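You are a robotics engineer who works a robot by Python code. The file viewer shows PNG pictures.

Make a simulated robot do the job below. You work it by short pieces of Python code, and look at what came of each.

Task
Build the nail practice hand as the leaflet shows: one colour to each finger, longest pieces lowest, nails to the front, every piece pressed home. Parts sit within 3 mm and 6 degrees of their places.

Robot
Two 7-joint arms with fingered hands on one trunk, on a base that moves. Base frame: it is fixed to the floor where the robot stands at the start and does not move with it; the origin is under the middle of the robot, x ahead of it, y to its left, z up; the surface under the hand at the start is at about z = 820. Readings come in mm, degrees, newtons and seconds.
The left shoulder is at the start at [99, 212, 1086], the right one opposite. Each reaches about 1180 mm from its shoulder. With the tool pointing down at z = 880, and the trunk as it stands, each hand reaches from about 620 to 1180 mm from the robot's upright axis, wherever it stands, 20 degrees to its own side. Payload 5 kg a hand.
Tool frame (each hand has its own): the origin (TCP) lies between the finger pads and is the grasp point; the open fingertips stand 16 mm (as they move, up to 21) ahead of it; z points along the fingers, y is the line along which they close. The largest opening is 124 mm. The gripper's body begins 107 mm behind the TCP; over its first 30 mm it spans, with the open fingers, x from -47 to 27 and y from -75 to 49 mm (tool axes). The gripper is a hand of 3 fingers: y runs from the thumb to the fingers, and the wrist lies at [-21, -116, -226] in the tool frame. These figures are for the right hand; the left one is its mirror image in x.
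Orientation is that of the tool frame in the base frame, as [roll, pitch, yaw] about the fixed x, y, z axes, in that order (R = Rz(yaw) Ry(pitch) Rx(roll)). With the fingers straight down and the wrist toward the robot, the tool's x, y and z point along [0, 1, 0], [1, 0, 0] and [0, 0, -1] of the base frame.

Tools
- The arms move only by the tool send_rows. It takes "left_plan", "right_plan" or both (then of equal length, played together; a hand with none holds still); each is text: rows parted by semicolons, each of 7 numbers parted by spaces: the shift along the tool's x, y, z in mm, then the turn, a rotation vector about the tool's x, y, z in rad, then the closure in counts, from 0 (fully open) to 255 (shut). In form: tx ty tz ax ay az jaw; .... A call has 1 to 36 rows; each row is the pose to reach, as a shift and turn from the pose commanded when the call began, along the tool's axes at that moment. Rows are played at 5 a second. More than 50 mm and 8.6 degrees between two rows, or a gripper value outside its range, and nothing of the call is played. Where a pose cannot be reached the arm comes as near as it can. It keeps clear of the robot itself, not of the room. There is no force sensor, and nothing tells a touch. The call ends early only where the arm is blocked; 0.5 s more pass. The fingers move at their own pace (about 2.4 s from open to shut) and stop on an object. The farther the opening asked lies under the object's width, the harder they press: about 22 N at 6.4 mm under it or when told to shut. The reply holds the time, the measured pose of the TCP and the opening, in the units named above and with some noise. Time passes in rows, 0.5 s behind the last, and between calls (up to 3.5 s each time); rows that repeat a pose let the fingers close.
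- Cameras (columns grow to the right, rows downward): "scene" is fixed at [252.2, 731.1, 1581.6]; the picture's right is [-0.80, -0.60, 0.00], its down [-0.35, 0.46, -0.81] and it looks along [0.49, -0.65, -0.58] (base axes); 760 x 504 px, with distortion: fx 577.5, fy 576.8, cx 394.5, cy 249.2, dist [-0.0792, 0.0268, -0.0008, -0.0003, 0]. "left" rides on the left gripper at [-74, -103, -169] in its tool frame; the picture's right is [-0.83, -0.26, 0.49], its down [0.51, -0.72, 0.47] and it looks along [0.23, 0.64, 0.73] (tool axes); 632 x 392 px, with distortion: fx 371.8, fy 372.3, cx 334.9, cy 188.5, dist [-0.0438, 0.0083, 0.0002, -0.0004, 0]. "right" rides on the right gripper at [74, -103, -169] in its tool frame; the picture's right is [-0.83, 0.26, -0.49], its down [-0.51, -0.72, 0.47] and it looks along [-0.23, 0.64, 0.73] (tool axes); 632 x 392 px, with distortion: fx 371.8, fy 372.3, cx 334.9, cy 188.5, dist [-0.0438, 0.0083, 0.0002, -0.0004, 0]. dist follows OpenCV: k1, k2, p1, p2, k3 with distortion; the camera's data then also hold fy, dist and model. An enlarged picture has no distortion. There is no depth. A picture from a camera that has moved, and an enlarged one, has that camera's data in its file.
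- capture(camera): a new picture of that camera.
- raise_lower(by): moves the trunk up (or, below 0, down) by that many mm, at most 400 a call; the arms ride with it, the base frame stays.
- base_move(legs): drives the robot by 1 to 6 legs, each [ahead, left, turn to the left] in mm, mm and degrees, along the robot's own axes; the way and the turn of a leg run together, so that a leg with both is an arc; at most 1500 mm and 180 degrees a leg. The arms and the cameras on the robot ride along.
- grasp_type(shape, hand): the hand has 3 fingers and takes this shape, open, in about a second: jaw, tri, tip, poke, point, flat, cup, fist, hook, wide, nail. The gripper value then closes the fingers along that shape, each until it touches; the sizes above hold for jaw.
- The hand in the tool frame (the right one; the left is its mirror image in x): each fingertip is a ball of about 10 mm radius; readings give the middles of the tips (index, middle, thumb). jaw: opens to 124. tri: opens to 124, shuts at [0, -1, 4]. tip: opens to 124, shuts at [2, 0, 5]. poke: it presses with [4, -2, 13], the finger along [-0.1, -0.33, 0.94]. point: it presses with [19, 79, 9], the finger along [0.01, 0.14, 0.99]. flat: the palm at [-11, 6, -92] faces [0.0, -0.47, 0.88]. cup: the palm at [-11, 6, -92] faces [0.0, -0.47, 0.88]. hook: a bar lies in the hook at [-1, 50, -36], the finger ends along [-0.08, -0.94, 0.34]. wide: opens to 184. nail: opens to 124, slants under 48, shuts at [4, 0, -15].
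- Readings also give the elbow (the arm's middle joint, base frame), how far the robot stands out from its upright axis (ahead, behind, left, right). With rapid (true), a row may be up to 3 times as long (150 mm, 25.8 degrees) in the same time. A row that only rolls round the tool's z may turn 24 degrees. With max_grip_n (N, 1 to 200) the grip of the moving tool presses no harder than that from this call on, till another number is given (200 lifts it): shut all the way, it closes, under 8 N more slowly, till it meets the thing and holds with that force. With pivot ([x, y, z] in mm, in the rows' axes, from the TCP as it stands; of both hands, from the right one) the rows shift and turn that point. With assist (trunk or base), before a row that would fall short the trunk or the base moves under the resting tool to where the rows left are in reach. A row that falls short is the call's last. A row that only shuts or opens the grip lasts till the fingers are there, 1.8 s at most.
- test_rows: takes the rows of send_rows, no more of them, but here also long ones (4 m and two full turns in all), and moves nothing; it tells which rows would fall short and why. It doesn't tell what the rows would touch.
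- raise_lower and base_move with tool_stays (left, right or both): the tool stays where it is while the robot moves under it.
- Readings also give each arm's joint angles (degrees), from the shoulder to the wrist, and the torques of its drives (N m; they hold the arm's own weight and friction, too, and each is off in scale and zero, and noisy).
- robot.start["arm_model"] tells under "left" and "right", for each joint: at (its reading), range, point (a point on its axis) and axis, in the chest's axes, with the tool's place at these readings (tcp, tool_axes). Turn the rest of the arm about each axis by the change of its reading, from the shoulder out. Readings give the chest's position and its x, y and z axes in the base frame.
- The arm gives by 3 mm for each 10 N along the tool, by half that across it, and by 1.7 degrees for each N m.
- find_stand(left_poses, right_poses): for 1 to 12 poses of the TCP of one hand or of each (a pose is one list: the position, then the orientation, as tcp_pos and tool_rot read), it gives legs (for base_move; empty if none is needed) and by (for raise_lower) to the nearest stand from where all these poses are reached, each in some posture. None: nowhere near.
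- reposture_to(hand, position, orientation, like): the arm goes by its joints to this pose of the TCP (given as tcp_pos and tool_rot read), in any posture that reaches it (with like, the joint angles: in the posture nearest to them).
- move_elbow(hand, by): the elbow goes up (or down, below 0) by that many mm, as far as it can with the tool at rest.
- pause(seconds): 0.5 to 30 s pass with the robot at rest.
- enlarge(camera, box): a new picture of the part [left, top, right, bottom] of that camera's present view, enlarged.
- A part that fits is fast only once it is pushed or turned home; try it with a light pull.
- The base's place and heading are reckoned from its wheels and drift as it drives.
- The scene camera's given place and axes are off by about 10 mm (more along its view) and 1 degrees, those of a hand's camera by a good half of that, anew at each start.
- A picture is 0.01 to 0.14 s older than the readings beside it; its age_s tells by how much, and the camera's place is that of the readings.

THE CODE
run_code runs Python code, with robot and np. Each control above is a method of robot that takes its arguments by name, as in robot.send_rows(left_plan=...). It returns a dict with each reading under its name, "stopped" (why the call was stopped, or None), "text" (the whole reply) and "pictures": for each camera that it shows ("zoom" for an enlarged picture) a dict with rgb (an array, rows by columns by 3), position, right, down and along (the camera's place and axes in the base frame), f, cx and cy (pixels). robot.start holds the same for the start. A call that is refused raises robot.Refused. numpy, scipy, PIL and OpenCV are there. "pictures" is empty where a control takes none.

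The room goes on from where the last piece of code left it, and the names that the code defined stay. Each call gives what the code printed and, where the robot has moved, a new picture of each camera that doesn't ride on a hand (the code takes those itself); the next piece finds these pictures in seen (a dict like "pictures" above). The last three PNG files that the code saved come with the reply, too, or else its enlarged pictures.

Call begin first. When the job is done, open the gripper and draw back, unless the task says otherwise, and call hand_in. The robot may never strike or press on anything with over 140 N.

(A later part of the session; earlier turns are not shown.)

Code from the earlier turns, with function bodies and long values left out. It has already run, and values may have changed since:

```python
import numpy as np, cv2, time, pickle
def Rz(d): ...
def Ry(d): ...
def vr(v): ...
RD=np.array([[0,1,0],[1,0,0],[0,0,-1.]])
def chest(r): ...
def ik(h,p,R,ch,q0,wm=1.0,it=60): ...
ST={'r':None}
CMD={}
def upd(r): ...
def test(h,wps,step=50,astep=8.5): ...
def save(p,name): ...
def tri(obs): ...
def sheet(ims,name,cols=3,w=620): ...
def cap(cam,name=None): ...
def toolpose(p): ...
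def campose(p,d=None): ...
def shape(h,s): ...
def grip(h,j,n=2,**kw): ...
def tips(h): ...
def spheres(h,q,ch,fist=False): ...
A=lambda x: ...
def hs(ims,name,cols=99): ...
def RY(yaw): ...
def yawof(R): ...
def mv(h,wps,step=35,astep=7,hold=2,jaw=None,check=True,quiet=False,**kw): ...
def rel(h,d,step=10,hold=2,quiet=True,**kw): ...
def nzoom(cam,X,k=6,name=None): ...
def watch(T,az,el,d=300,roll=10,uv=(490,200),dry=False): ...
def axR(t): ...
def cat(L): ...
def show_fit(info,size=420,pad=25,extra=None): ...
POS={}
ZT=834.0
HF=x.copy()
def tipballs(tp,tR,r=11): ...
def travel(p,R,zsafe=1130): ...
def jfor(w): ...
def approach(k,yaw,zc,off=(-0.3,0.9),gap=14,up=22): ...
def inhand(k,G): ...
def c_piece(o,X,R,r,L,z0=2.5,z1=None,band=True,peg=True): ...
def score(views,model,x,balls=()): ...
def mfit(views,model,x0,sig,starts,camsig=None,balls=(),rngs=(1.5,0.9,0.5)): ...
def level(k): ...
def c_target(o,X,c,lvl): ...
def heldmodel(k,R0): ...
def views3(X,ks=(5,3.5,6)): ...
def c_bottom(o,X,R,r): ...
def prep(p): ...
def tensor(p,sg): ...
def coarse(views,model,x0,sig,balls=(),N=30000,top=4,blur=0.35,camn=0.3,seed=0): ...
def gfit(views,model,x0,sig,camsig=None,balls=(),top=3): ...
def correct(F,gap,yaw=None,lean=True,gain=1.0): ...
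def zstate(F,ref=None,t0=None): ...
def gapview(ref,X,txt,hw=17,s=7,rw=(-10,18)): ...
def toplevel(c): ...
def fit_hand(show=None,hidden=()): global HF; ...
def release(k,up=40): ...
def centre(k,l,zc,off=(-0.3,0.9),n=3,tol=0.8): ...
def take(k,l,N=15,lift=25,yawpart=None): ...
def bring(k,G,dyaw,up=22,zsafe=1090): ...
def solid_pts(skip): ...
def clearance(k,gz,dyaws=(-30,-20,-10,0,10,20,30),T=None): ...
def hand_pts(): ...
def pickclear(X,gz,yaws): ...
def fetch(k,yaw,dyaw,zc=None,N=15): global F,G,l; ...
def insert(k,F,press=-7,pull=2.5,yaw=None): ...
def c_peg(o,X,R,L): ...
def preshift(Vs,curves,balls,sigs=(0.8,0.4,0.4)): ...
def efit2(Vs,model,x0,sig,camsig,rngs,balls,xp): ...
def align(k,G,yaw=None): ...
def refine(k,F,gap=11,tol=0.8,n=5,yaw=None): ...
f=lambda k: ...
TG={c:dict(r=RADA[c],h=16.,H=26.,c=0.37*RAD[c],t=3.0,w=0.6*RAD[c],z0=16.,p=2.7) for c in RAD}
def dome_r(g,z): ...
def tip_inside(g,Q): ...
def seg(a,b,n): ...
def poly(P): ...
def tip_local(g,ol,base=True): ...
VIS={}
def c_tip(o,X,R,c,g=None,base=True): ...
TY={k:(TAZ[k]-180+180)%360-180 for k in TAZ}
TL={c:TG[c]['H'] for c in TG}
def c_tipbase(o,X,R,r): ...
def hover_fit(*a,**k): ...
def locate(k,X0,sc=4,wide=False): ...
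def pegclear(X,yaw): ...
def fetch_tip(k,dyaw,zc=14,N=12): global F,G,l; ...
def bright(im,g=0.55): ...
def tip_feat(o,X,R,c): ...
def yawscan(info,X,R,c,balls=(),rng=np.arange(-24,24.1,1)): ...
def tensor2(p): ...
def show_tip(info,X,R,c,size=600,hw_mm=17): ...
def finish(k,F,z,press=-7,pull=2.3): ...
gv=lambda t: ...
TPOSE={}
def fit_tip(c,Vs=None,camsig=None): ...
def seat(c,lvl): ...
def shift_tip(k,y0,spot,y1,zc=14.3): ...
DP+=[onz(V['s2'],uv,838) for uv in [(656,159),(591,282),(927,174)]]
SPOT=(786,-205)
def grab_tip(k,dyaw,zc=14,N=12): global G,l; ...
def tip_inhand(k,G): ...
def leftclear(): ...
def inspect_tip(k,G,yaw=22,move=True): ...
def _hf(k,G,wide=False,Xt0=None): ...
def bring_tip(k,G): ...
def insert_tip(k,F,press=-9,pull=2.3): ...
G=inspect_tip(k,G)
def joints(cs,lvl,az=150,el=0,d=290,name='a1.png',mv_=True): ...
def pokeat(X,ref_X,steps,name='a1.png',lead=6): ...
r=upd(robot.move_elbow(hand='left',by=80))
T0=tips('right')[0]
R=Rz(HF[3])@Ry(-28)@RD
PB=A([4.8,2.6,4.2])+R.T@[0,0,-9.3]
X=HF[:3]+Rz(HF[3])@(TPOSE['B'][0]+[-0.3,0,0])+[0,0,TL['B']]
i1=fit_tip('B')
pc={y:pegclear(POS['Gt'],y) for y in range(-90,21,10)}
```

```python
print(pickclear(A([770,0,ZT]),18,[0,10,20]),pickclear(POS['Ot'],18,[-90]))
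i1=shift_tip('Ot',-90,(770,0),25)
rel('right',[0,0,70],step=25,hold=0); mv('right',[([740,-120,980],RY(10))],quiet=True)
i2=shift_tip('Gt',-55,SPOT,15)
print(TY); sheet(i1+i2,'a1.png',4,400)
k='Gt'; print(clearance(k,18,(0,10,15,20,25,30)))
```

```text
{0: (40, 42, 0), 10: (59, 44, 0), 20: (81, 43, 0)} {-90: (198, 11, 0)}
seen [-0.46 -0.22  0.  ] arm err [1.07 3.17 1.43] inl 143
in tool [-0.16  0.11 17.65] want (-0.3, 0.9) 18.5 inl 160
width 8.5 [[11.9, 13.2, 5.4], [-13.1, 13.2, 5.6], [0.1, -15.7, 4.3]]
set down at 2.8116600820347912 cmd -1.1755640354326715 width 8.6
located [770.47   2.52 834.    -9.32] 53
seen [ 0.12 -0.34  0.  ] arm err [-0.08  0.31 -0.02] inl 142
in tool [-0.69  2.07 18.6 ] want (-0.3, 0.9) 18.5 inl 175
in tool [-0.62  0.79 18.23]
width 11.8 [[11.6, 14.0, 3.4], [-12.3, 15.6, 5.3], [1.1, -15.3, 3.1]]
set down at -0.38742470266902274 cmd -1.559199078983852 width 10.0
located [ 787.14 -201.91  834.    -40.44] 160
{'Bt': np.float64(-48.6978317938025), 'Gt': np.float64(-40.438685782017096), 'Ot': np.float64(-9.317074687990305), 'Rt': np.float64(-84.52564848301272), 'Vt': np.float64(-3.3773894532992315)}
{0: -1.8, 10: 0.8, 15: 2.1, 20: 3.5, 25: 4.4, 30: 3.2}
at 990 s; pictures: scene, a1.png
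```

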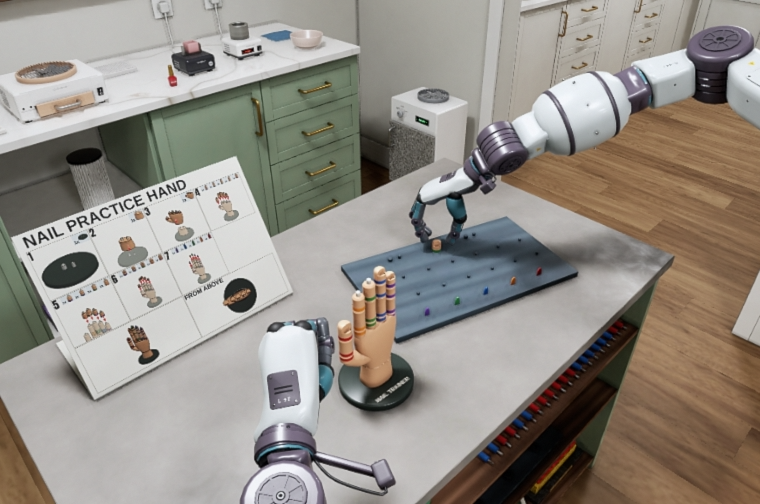

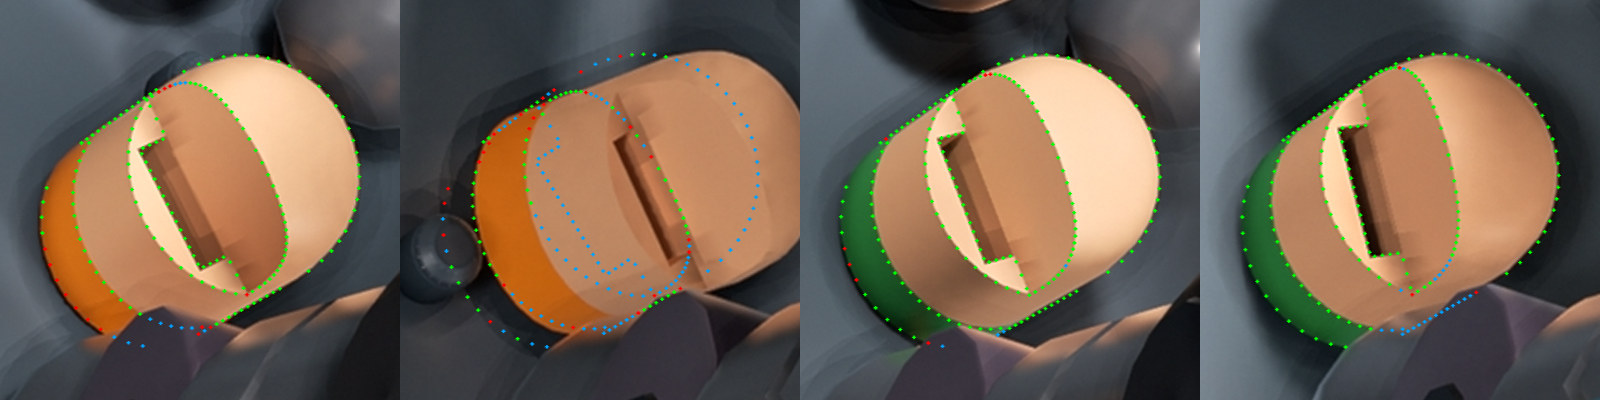

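```python
import inspect
import re
src={}
for i in range(0,35):
    t=open(f'lib{i}.py').read()
    for m in re.finditer(r'^def (\w+)\(.*?(?=^\S|\Z)',t,flags=re.S|re.M):
        pass
    import ast
    try:
        tr=ast.parse(t)
    except Exception as e: print(i,e); continue
    for nd in tr.body:
        if isinstance(nd,ast.FunctionDef): src[nd.name]=(i,ast.get_source_segment(t,nd))
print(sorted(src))
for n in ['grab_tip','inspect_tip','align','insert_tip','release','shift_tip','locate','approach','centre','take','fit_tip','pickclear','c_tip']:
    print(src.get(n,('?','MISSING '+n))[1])
```

```text
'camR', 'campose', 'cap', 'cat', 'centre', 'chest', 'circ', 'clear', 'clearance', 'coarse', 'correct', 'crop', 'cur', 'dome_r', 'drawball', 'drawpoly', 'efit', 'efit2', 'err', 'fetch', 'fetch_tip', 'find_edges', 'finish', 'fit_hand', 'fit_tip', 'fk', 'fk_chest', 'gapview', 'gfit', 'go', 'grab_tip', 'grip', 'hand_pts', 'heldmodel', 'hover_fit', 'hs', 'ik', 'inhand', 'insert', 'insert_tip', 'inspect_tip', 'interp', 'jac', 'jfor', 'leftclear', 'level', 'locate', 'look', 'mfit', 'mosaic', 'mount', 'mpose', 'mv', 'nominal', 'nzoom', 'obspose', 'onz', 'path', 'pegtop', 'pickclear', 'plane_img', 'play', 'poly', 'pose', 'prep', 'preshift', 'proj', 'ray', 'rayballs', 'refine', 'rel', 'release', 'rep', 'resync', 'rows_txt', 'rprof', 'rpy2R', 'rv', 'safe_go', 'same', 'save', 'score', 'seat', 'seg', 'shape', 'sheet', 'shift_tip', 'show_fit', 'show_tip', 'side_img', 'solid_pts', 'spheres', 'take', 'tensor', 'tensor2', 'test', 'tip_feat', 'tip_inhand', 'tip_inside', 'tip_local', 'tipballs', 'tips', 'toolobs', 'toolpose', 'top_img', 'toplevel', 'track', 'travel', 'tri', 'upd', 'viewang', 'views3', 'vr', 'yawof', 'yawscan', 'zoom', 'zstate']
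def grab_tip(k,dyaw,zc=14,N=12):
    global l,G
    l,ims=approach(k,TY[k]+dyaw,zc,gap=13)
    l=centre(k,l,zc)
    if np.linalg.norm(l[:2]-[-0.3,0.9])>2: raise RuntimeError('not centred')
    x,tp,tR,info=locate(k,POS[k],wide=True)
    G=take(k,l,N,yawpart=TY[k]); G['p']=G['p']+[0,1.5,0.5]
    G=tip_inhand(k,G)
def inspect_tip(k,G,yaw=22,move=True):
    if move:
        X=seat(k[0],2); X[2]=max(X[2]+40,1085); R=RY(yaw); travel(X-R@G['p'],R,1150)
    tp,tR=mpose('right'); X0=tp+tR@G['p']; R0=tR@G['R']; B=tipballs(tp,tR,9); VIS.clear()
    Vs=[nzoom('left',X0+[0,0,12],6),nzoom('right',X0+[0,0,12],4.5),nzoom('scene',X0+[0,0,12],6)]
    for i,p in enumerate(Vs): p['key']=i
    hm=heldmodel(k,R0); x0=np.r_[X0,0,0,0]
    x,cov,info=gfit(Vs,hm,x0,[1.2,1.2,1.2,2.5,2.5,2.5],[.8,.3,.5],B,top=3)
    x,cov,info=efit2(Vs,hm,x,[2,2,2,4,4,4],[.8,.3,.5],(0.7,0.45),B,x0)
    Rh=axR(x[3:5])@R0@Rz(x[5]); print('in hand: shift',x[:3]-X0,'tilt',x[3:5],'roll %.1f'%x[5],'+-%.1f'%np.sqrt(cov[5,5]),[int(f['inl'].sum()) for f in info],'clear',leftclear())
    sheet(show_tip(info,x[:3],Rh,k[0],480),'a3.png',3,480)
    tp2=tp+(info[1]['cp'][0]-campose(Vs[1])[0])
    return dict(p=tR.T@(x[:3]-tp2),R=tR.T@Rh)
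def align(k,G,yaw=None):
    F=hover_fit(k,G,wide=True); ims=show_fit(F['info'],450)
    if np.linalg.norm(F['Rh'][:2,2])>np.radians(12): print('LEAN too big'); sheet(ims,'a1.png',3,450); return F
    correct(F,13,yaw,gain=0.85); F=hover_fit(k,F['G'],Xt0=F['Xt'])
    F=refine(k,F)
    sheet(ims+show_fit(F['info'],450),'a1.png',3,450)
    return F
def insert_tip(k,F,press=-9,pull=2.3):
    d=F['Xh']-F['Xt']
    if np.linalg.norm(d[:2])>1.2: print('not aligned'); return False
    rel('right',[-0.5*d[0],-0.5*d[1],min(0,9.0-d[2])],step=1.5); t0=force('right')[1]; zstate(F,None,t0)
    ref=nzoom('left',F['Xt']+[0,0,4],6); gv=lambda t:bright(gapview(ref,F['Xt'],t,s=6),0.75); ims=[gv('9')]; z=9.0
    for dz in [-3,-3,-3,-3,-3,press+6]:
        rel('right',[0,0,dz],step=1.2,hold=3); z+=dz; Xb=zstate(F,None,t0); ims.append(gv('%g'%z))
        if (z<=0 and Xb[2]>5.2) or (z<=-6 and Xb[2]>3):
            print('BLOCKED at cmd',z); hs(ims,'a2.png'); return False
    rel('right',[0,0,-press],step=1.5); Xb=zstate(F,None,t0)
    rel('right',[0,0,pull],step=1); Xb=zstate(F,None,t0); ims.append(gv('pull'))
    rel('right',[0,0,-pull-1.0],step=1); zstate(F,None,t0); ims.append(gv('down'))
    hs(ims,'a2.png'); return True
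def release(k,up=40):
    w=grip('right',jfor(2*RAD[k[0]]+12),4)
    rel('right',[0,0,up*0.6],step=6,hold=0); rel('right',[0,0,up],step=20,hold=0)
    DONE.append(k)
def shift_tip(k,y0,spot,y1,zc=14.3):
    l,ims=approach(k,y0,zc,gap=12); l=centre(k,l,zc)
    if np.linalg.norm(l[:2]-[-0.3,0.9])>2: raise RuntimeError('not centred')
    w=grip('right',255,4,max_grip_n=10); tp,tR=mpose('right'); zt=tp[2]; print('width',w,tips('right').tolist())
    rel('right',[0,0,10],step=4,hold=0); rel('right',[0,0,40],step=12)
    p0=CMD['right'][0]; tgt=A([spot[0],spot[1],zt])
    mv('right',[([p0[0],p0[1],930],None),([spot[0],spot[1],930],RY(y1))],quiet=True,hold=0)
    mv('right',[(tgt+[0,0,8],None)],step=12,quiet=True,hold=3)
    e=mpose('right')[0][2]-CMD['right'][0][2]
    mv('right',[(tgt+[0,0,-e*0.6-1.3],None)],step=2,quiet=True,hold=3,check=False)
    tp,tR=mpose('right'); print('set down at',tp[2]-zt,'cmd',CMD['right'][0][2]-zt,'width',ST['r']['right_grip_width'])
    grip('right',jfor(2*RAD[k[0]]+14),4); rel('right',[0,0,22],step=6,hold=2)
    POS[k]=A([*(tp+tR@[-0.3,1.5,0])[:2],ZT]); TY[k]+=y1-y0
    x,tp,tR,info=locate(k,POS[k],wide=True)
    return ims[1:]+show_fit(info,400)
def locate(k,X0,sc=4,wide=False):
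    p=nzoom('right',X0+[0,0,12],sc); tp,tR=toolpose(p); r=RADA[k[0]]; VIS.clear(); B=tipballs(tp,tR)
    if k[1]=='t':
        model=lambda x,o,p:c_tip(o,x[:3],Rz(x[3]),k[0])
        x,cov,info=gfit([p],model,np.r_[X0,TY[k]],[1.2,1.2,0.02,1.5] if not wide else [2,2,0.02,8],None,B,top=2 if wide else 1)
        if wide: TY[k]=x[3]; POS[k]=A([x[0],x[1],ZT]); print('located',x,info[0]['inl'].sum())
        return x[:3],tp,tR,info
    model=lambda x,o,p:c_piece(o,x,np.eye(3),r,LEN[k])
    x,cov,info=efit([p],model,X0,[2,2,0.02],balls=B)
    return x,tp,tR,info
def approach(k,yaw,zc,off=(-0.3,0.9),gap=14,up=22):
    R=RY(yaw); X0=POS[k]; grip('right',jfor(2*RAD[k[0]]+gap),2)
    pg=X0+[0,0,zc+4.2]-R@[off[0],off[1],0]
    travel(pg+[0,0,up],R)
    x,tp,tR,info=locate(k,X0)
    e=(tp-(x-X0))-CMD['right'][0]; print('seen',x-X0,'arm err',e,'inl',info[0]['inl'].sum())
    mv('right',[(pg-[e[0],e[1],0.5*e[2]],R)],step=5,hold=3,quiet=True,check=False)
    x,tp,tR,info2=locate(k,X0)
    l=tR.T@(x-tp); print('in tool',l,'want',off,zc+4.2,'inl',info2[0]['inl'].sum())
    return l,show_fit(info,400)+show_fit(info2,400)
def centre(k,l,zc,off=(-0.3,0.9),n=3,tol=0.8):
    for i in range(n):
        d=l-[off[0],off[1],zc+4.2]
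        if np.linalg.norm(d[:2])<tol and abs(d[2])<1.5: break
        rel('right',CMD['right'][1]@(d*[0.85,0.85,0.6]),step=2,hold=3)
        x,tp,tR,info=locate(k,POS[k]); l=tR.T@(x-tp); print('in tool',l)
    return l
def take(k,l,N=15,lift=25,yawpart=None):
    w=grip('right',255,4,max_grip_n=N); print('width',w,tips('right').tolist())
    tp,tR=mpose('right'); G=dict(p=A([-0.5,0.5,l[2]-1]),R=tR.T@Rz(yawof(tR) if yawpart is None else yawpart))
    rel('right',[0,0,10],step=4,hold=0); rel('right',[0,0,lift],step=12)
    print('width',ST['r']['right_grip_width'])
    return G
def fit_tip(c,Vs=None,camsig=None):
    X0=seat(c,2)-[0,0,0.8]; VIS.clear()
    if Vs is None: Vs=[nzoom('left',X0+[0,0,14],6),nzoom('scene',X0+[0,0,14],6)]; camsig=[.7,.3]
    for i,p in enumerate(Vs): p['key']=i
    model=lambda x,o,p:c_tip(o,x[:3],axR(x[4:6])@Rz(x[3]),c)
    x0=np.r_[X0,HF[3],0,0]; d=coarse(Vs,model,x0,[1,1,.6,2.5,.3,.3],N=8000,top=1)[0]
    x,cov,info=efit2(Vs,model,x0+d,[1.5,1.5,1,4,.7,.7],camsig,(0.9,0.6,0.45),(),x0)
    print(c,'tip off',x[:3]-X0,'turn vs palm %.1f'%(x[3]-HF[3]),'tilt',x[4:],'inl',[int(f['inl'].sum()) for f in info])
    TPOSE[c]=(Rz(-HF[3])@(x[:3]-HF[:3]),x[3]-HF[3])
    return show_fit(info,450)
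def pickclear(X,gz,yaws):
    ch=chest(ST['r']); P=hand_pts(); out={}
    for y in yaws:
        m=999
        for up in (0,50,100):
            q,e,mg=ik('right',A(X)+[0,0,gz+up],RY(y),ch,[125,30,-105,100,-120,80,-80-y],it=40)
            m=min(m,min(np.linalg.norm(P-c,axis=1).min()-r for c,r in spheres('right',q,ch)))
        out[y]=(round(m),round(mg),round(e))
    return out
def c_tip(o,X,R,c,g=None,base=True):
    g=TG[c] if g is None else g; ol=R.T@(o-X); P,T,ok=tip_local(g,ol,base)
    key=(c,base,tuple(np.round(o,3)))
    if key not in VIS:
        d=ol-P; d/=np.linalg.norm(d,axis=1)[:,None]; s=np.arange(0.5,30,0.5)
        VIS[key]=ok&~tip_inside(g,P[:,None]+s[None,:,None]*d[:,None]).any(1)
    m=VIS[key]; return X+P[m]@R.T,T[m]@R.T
at 990 s; pictures: none, as the robot has not moved
```

```python
print(clearance('Gt',18,(0,10,15,20,25,30,35)))
print(CMD['right'][0],yawof(CMD['right'][1]),leftclear())
save(cap('scene'),'a1.png'); save(cap('right'),'a2.png'); save(cap('left'),'a3.png')
```

```text
{0: -1.8, 10: 0.8, 15: 2.1, 20: 3.5, 25: 4.4, 30: 3.2, 35: 2.0}
[ 786.   -205.    872.97] 14.999999999999996 (92, 457)
at 990 s; pictures: a1.png, a2.png, a3.png
```

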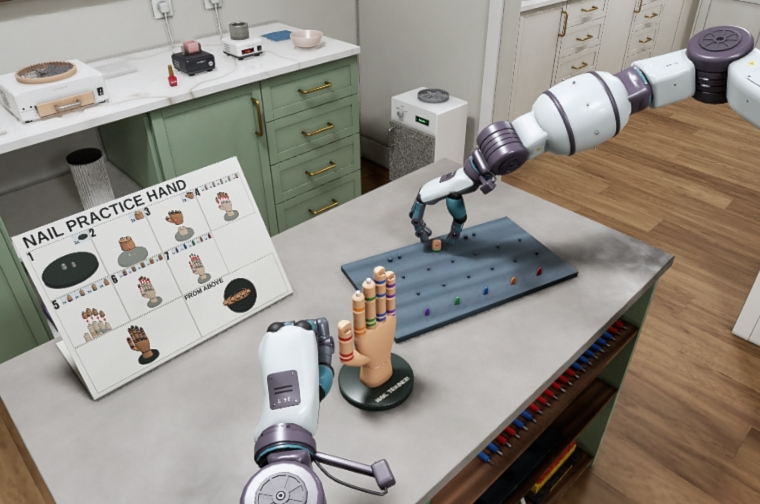

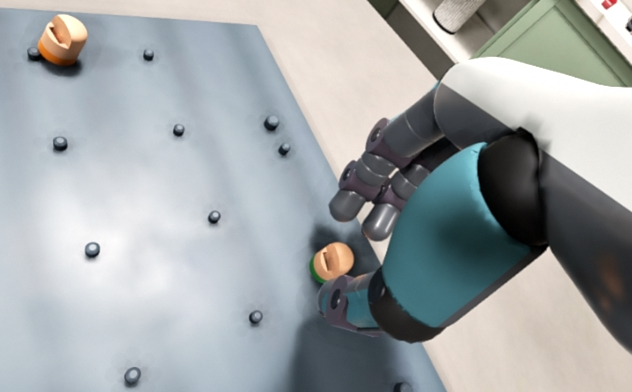

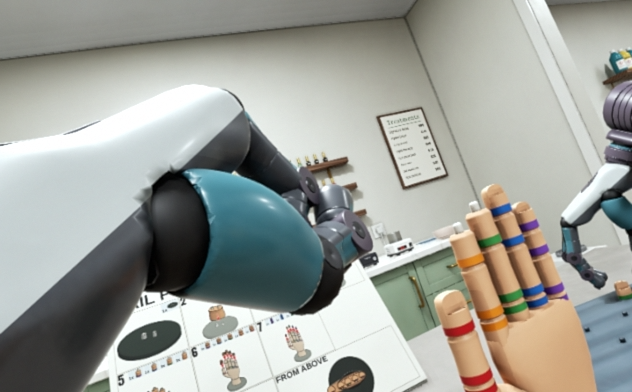

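```python
zo=nzoom('right',A([770,2,846]),6); save(zo,'a1.png')
print(campose(zo)[0])
zl=nzoom('left',A([770,2,846]),6); save(zl,'a2.png')
```

```text
[ 657.32 -156.95 1039.86]
at 990 s; pictures: a1.png, a2.png
```

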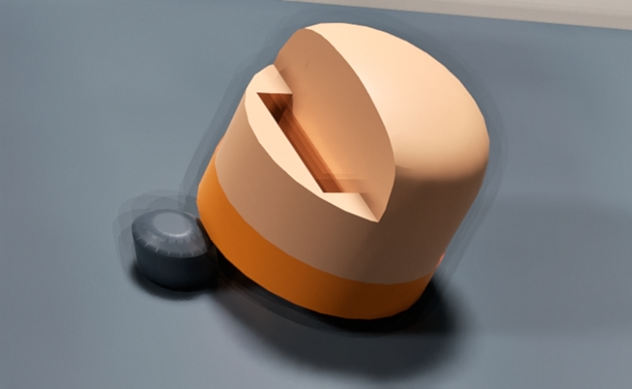

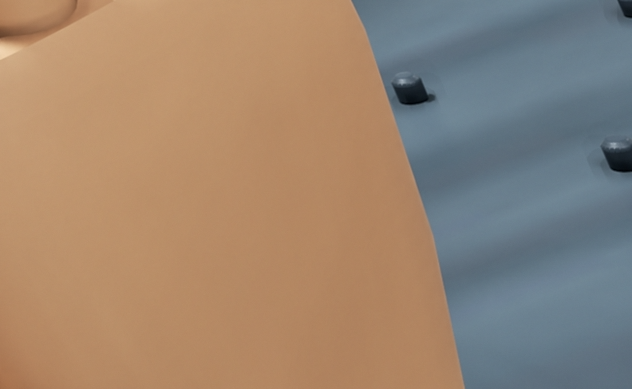

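```python
zo_keep=zo; zo_keep['cp']=campose(zo)
k='Gt'
watch(seat('G',2)+[0,10,8],120,8,320,20)
print(leftclear())
grab_tip(k,24)
fit_hand()
G=inspect_tip(k,G); GFIX=G
```

```text
(118, 480)
seen [ 0.88 -0.25 -0.  ] arm err [-0.45  1.3  -1.28] inl 135
in tool [-0.13  1.64 18.46] want (-0.3, 0.9) 18.2 inl 177
located [ 787.29 -202.86  834.    -40.48] 177
width 12.0 [[11.7, 11.5, 6.0], [-12.2, 13.0, 3.7], [0.4, -17.7, 2.8]]
width 11.4
in hand: shift [-1.61 -1.09 -0.74] tilt [-1.67  1.95] roll 3.1 +-0.5 [93, 89]
hand [666.07 183.85 880.2   -7.96] moved [ 0.16 -0.25 -0.    0.06] inl [80, 80]
in hand: shift [ 0.51  0.39 -0.65] tilt [2.42 1.23] roll -0.1 +-0.3 [105, 76, 110] clear (118, 102)
at 1008 s; pictures: scene, a3.png
```

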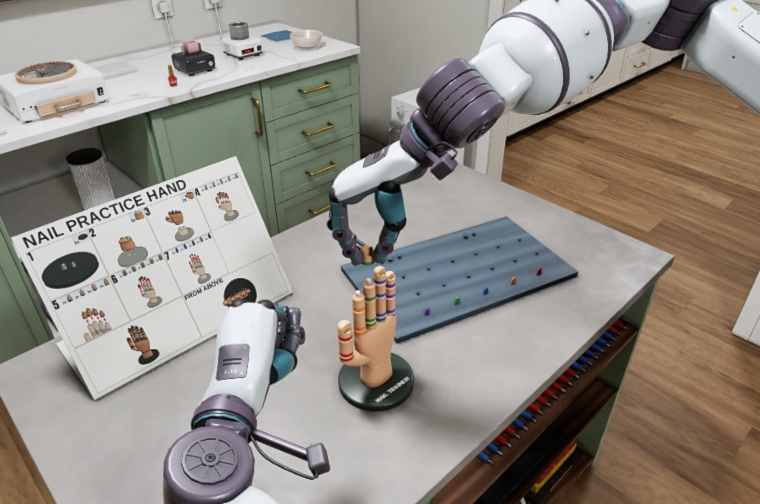

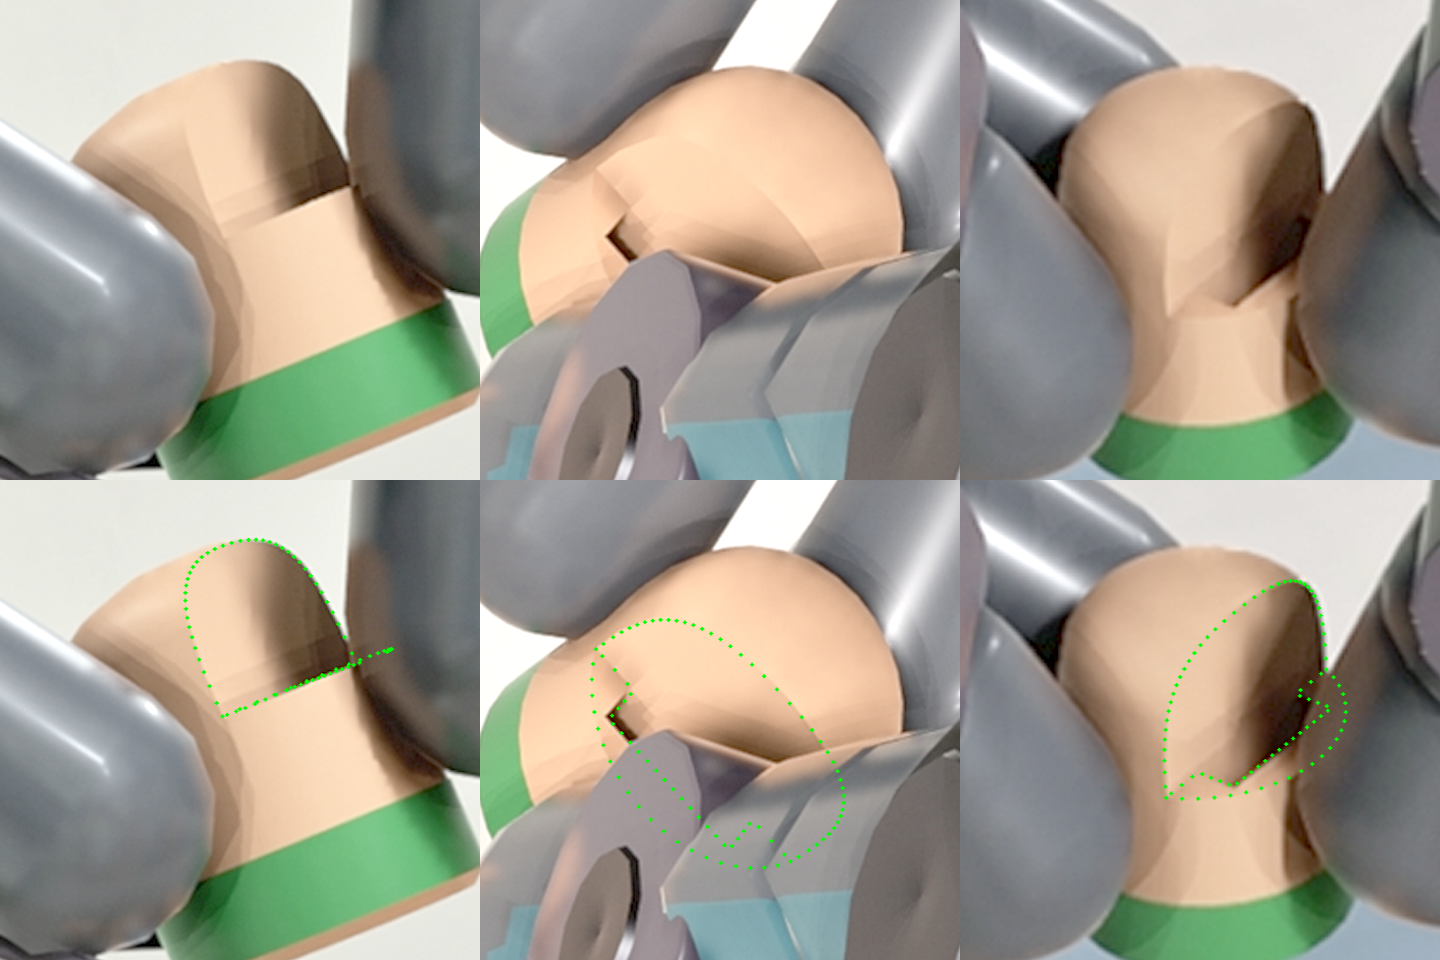

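```python
bring_tip(k,G); F=align(k,G,yaw=HF[3]); print(F['Xh']-F['Xt'],leftclear())
```

```text
hand yaw vs palm 21.1
rel [ 0.18  0.99 23.74] +- [0.11 0.11 0.11] lean [-0.12 -0.05] yaw -7.8 target off [ 0.31 -0.53 -0.54] G [-1.39  1.33 19.56] inl [154, 125, 170]
rel [-0.76  1.06 12.96] +- [0.12 0.12 0.11] lean [-0.19 -0.08] yaw -7.8 target off [-0.01 -0.05 -0.2 ] G [-1.34  1.2  19.37] inl [159, 100, 151]
rel [-0.56 -0.73 13.06] +- [0.12 0.12 0.11] lean [-0.24 -0.02] yaw -7.8 target off [ 0.1  -0.17 -0.04] G [-1.34  1.21 19.37] inl [148, 109, 161]
rel [ 0.8   0.73 11.88] +- [0.12 0.12 0.09] lean [-0.17 -0.01] yaw -7.7 target off [ 0.04 -0.14  0.  ] G [-1.42  1.37 19.62] inl [159, 107, 156]
rel [-0.1   0.18 10.71] +- [0.12 0.11 0.11] lean [0.01 0.05] yaw -7.8 target off [-0.09  0.06 -0.04] G [-1.55  1.58 19.98] inl [151, 104, 153]
[-0.1   0.18 10.71] (119, 101)
at 1015 s; pictures: scene, a1.png
```

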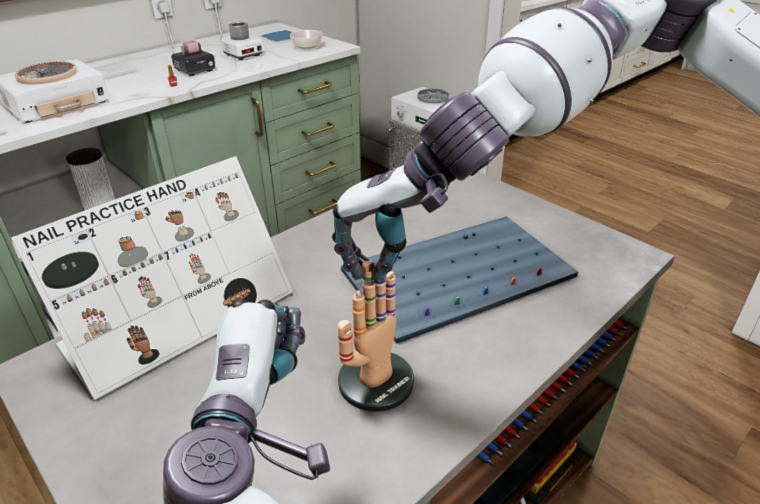

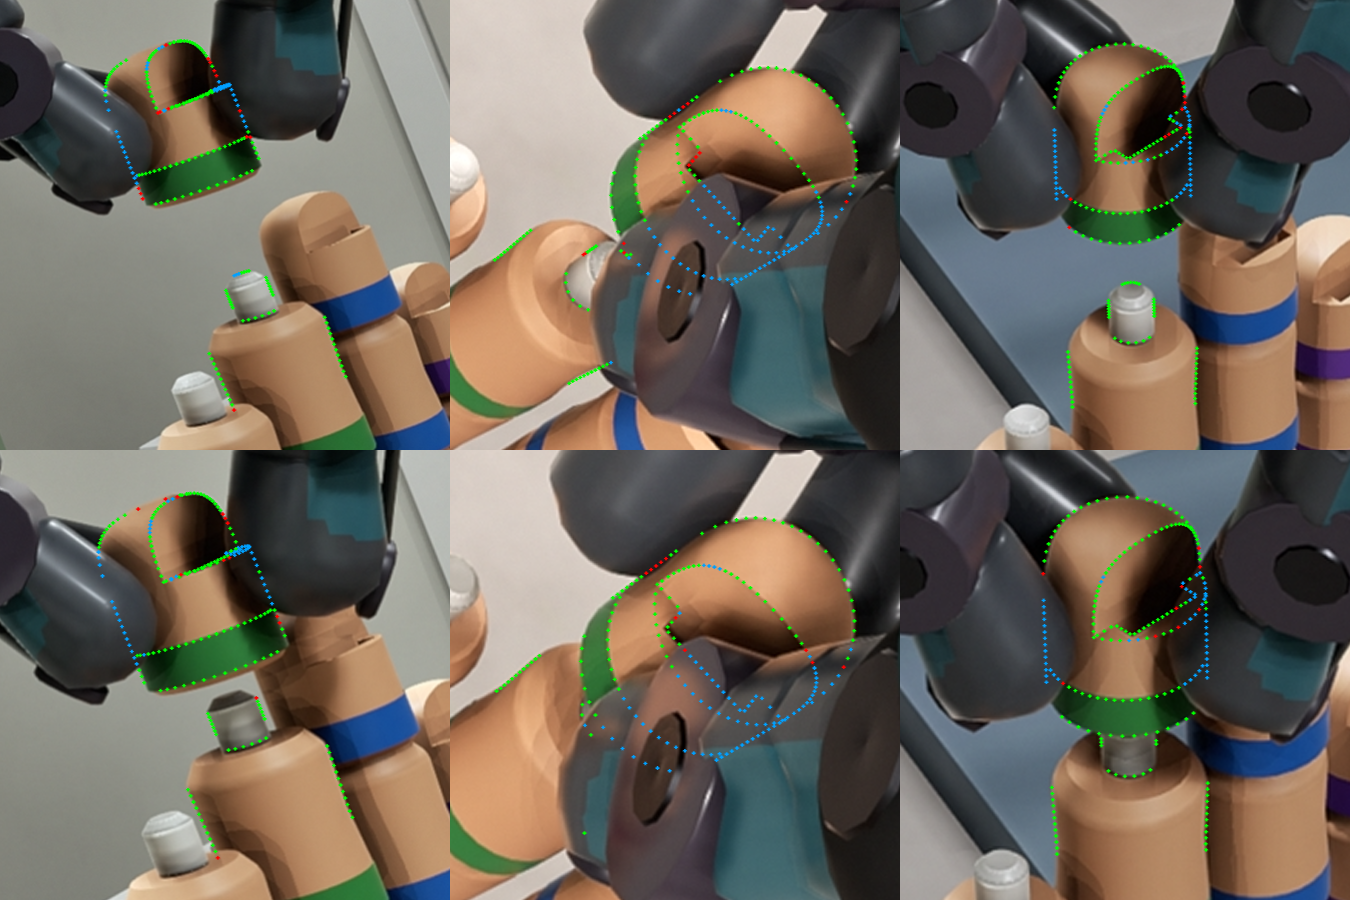

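```python
ok=insert_tip(k,F); print(ok)
```

```text
cmd [ 0.12 -0.88  8.82] meas [0.03 0.38 8.6 ] F [-0. -0. -0.]
cmd [ 0.12 -0.88  5.82] meas [-1.11  0.66  6.35] F [0.7 0.3 1.8]
cmd [ 0.12 -0.88  2.82] meas [-1.03  0.61  4.12] F [ 2.2 -0.2  2. ]
cmd [ 0.12 -0.88 -0.18] meas [0.22 0.4  1.51] F [4.7 1.7 3.9]
cmd [ 0.12 -0.88 -3.18] meas [-0.39  0.6   1.07] F [4.7 0.8 6. ]
cmd [ 0.12 -0.88 -6.18] meas [-0.76  1.   -1.99] F [3.7 1.  5.1]
cmd [ 0.12 -0.88 -9.18] meas [-0.23  0.83 -3.67] F [4.4 0.9 7.9]
cmd [ 0.12 -0.88 -0.18] meas [ 0.09  0.99 -1.02] F [-1.4 -0.4 -1.9]
cmd [ 0.12 -0.88  2.12] meas [-1.21 -0.19  1.41] F [ 0.6  0.1 -3.3]
cmd [ 0.12 -0.88 -1.18] meas [ 0.37  0.64 -2.18] F [-0.4  0.3 -1.7]
True
at 1028 s; pictures: scene, a2.png
```

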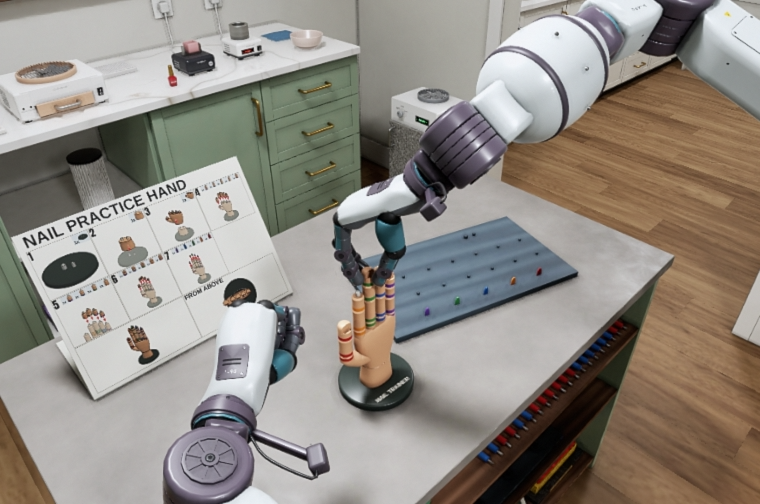

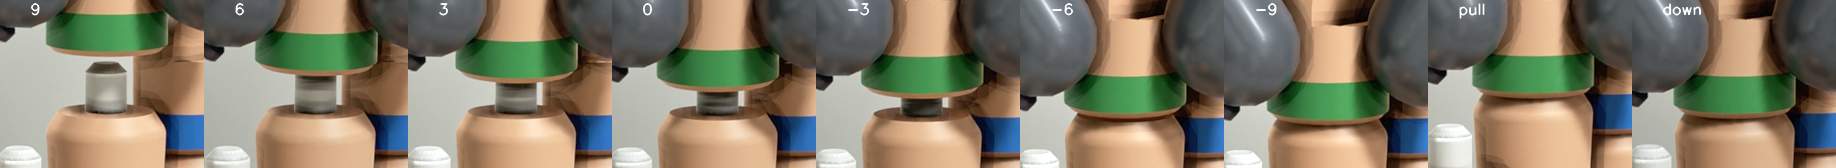

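```python
release(k); GFIX=None
rel('right',[0,0,30],step=20)
fit_hand(); ims=fit_tip('G'); sheet(ims,'a2.png',2,450)
hs(joints('G',2,126,1,300)+joints('BO',2,mv_=False)+joints('GO',1,mv_=False),'a1.png')
```

```text
hand [666.16 184.48 880.22  -7.26] moved [0.1  0.62 0.02 0.69] inl [56, 64]
G tip off [ 0.82 -1.01 -0.68] turn vs palm -1.3 tilt [ 0.14 -0.14] inl [157, 160]
clear (84, 115) [-178.72  241.59    4.78]
clear (84, 115) [-178.69  241.83   14.78]
clear (84, 115) [-180.14  230.47   37.33]
at 1035 s; pictures: scene, a2.png
```

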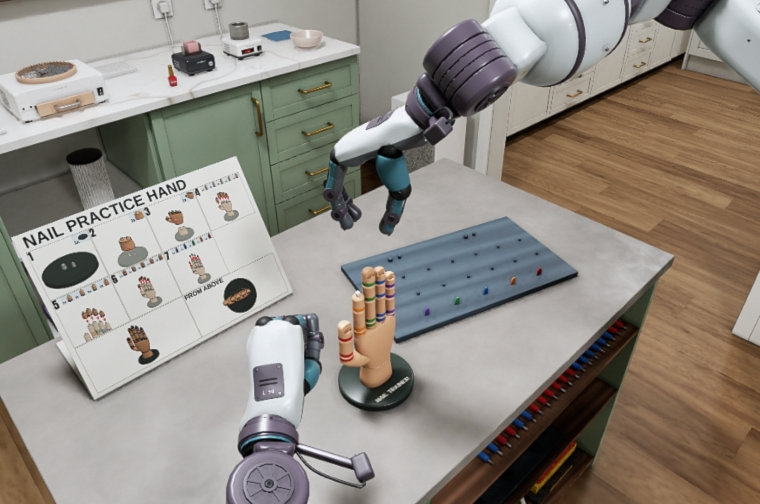

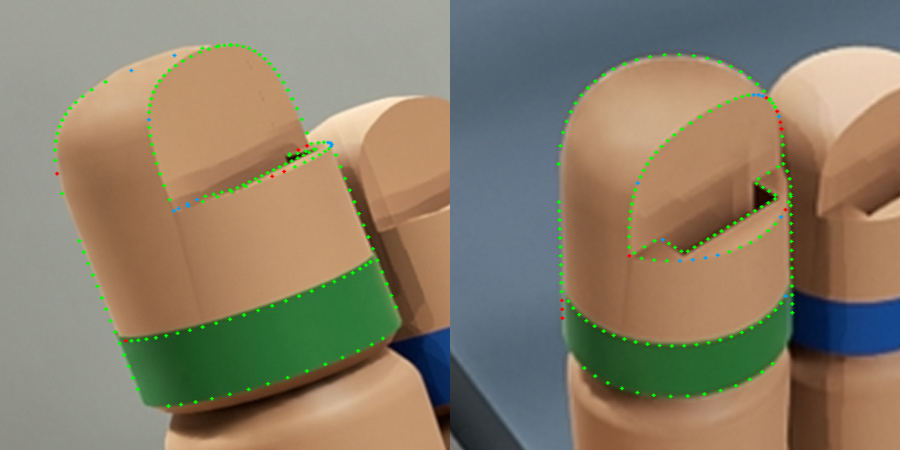

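View /workdir/runs/start0/a1.png

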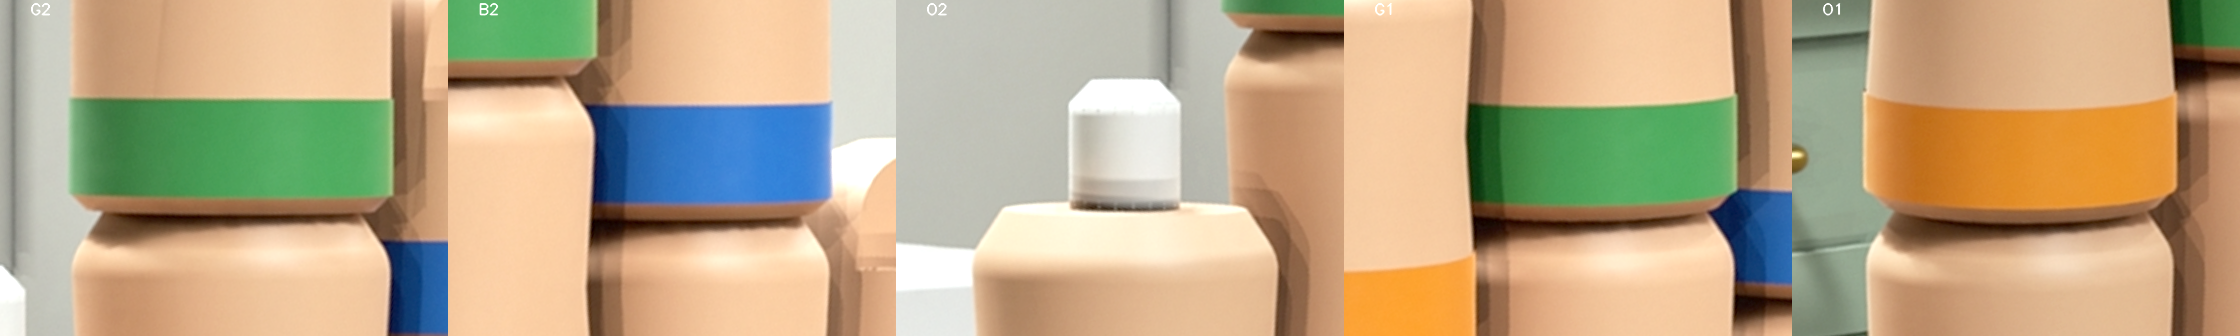

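```python
print(pickclear([770,0,834],18,[-10,0,10,20]))
travel(A([772,-2,905]),RY(5),1150)
zo2=nzoom('right',A([770,2,846]),4.5); zo2['cp']=campose(zo2); save(zo2,'a1.png')
print(tips('right'), ST['r']['right_grip_width'])
```

```text
{-10: (27, 41, 0), 0: (41, 41, 0), 10: (60, 43, 0), 20: (81, 43, 0)}
[[ 13.7  25.4   4.7]
 [-11.8  25.6   3.9]
 [  0.2 -28.5   3.8]] 31.8
at 1039 s; pictures: scene, a1.png
```

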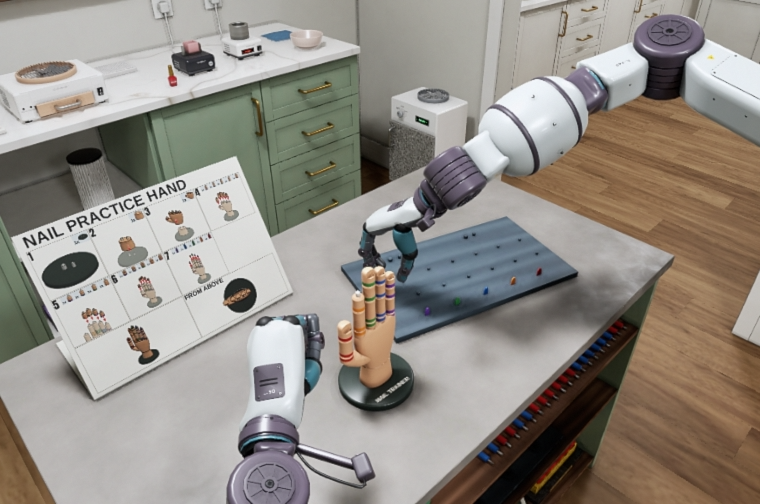

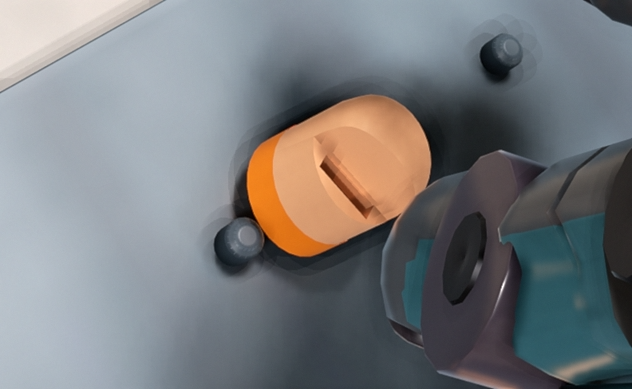

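```python
for n in ['gfit','coarse','efit2','show_fit']: print(src[n][1])
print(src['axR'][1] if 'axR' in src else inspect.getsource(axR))
# peg top
print('peg',tri([(zo_keep,(171,220)),(zo2,(247,233))]))
print('slot corner',tri([(zo_keep,(258,93)),(zo2,(320,167))]),tri([(zo_keep,(325,193)),(zo2,(363,217))]))
print('cut corner',tri([(zo_keep,(274,64)),(zo2,(315,137))]),tri([(zo_keep,(379,222)),(zo2,(388,217))]))
```

```text
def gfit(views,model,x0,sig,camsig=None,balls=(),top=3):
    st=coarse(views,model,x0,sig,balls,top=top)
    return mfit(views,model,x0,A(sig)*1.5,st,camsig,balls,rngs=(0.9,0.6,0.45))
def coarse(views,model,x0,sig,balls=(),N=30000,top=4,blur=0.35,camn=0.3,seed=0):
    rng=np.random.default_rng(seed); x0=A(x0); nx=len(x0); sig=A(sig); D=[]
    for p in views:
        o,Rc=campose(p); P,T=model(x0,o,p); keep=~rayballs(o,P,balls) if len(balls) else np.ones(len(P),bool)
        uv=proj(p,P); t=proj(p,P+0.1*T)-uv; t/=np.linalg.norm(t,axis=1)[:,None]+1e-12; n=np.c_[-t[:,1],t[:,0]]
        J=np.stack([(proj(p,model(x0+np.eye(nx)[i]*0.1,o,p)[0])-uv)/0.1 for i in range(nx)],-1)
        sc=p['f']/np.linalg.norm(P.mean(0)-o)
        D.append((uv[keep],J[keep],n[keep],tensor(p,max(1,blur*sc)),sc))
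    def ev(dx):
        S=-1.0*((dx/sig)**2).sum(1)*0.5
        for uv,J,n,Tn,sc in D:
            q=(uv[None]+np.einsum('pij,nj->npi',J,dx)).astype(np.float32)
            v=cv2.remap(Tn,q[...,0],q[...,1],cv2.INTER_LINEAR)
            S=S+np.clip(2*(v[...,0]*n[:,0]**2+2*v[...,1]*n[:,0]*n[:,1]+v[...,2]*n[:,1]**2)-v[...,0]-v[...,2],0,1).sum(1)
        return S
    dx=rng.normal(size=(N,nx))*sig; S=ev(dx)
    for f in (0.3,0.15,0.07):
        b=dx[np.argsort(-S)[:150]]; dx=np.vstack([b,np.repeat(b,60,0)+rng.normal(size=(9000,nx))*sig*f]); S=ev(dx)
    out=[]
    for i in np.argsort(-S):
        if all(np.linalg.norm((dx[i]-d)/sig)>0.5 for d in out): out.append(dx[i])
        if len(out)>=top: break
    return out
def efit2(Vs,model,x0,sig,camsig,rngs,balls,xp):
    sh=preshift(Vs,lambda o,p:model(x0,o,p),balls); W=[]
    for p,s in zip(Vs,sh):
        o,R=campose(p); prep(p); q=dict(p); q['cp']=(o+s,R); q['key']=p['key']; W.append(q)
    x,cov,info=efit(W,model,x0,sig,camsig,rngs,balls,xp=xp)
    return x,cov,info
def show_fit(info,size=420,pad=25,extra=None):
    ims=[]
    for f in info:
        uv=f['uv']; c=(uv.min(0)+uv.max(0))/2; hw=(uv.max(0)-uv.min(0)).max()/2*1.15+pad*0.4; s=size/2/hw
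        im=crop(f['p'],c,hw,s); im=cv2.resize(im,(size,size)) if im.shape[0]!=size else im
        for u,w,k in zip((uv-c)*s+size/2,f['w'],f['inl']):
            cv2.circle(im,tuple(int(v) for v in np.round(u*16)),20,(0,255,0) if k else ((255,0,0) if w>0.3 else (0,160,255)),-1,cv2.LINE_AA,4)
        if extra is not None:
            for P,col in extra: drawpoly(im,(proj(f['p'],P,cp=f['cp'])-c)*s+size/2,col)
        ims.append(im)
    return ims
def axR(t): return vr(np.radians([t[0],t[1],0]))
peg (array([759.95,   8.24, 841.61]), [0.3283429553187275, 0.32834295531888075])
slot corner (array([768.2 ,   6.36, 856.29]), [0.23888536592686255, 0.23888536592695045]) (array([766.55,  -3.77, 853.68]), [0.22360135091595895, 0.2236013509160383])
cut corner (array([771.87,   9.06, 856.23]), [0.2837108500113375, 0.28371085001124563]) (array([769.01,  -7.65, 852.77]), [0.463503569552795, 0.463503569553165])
at 1039 s; pictures: none, as the robot has not moved
```

```python
g=TG['O']; ye=np.sqrt(g['r']**2-g['c']**2)
Lp=A([[-g['c']-g['t'],g['w'],g['h']],[-g['c']-g['t'],-g['w'],g['h']],[-g['c'],ye,g['h']],[-g['c'],-ye,g['h']]])
Wp=A([[768.2,6.36,856.29],[766.55,-3.77,853.68],[771.87,9.06,856.23],[769.01,-7.65,852.77]])
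from scipy.spatial.transform import Rotation as Rot
Rr,_=Rot.align_vectors(Wp-Wp.mean(0),Lp-Lp.mean(0)); R0=Rr.as_matrix(); X0=Wp.mean(0)-R0@Lp.mean(0); print(X0,R0[:,2],np.degrees(np.arccos(R0[2,2])))
VIS.clear(); Vs=[zo_keep,zo2]
for i,p in enumerate(Vs): p['key']=i
tp,tR=toolpose(zo2); B=tipballs(tp,tR)
for it in range(2):
    VIS.clear(); hm=heldmodel('Ot',R0)
    x,cov,info=gfit(Vs,hm,np.r_[X0,0,0,0],[1.5,1.5,1.5,5,5,4],[.5,.5],B,top=3)
    R0=axR(x[3:5])@R0@Rz(x[5]); X0=x[:3]; print(X0,R0[:,2],np.degrees(np.arccos(R0[2,2])),'yaw',np.degrees(np.arctan2(R0[1,0],R0[0,0])),[int(f['inl'].sum()) for f in info])
sheet(show_fit(info,600),'a1.png',2,600)
OT=(X0.copy(),R0.copy())
```

```text
[772.29   4.07 838.17] [ 0.11 -0.23  0.97] 14.816116494863278
[770.68   4.18 837.05] [ 0.22 -0.22  0.95] 18.419650624662594 yaw -8.170688448637971 [156, 151]
[770.64   4.18 837.02] [ 0.22 -0.22  0.95] 18.42320989781141 yaw -8.158794081975417 [157, 152]
at 1039 s; pictures: a1.png
```

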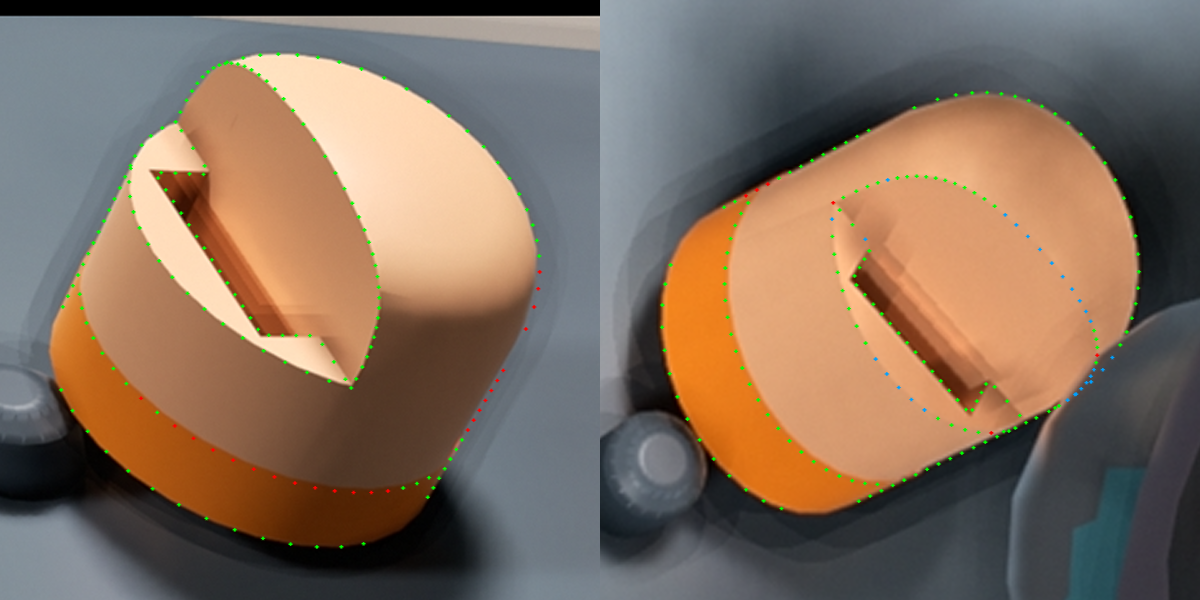

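```python
DP.append(A([759.95,8.24,838.]))
print(clearance('Ot',18,(-30,-20,-10,0,10,15,20,25,30,35)))
X0,R0=OT; ax=R0[:,2]
def otpose(frac,dyaw,zc):
    v=np.cross([0,0,1.],ax); ang=np.arccos(ax[2]); v=v/np.linalg.norm(v)
    Rup=vr(-v*ang)@R0; y0=np.degrees(np.arctan2(Rup[1,0],Rup[0,0]))
    R=vr(v*ang*frac)@RY(y0+dyaw); gp=X0+ax*zc
    return gp-R@A([-0.3,0.9,4.2]),R,y0
for frac in (0.6,0.8,1):
    p,R,y0=otpose(frac,22,14.7)
    for T in ([[13.5,23,4.7],[-12,23,3.9],[0.2,-26,3.8]],[[11.7,11.5,6],[-12.2,12.5,3.7],[0.4,-17.2,2.8]]):
        W=[p+R@A(t) for t in T]; print(frac,round(y0,1),[round(w[2]-10-834,1) for w in W],[round(min(np.linalg.norm(w-d)-13.5 for d in DP),1) for w in W])
    print(test('right',[(p+[0,0,30],R),(p,R)])[:60])
    q,e,mg=ik('right',p,R,chest(ST['r']),ST['r']['right_joint angles'],it=40); P=hand_pts()
    print(q.round(),min(np.linalg.norm(P-c,axis=1).min()-r for c,r in spheres('right',q,chest(ST['r']))))
```

```text
{-30: -8.9, -20: -8.4, -10: -6.9, 0: -4.1, 10: -1.2, 15: 0.3, 20: 1.7, 25: 2.2, 30: 0.9, 35: -0.4}
0.6 -9.6 [np.float64(6.4), np.float64(3.1), np.float64(10.2)] [np.float64(23.0), np.float64(10.0), np.float64(10.5)]
0.6 -9.6 [np.float64(6.0), np.float64(4.3), np.float64(10.3)] [np.float64(12.1), np.float64(17.8), np.float64(6.4)]
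every row is in reach
right fingertips at the last pose, as 
[ 115.   30.  -99.   86. -113.   52. -124.] 90.04706989807767
0.8 -9.6 [np.float64(6.4), np.float64(1.7), np.float64(11.2)] [np.float64(23.0), np.float64(9.8), np.float64(11.2)]
0.8 -9.6 [np.float64(6.3), np.float64(3.3), np.float64(11.0)] [np.float64(12.3), np.float64(17.6), np.float64(7.0)]
every row is in reach
right fingertips at the last pose, as 
[ 114.   30.  -98.   84. -108.   51. -127.] 100.74288593598507
1 -9.6 [np.float64(6.4), np.float64(0.4), np.float64(12.1)] [np.float64(23.0), np.float64(9.7), np.float64(11.8)]
1 -9.6 [np.float64(6.6), np.float64(2.3), np.float64(11.6)] [np.float64(12.4), np.float64(17.6), np.float64(7.6)]
every row is in reach
right fingertips at the last pose, as 
[ 113.   30.  -96.   83. -103.   51. -130.] 112.06800989794979
at 1039 s; pictures: scene
```

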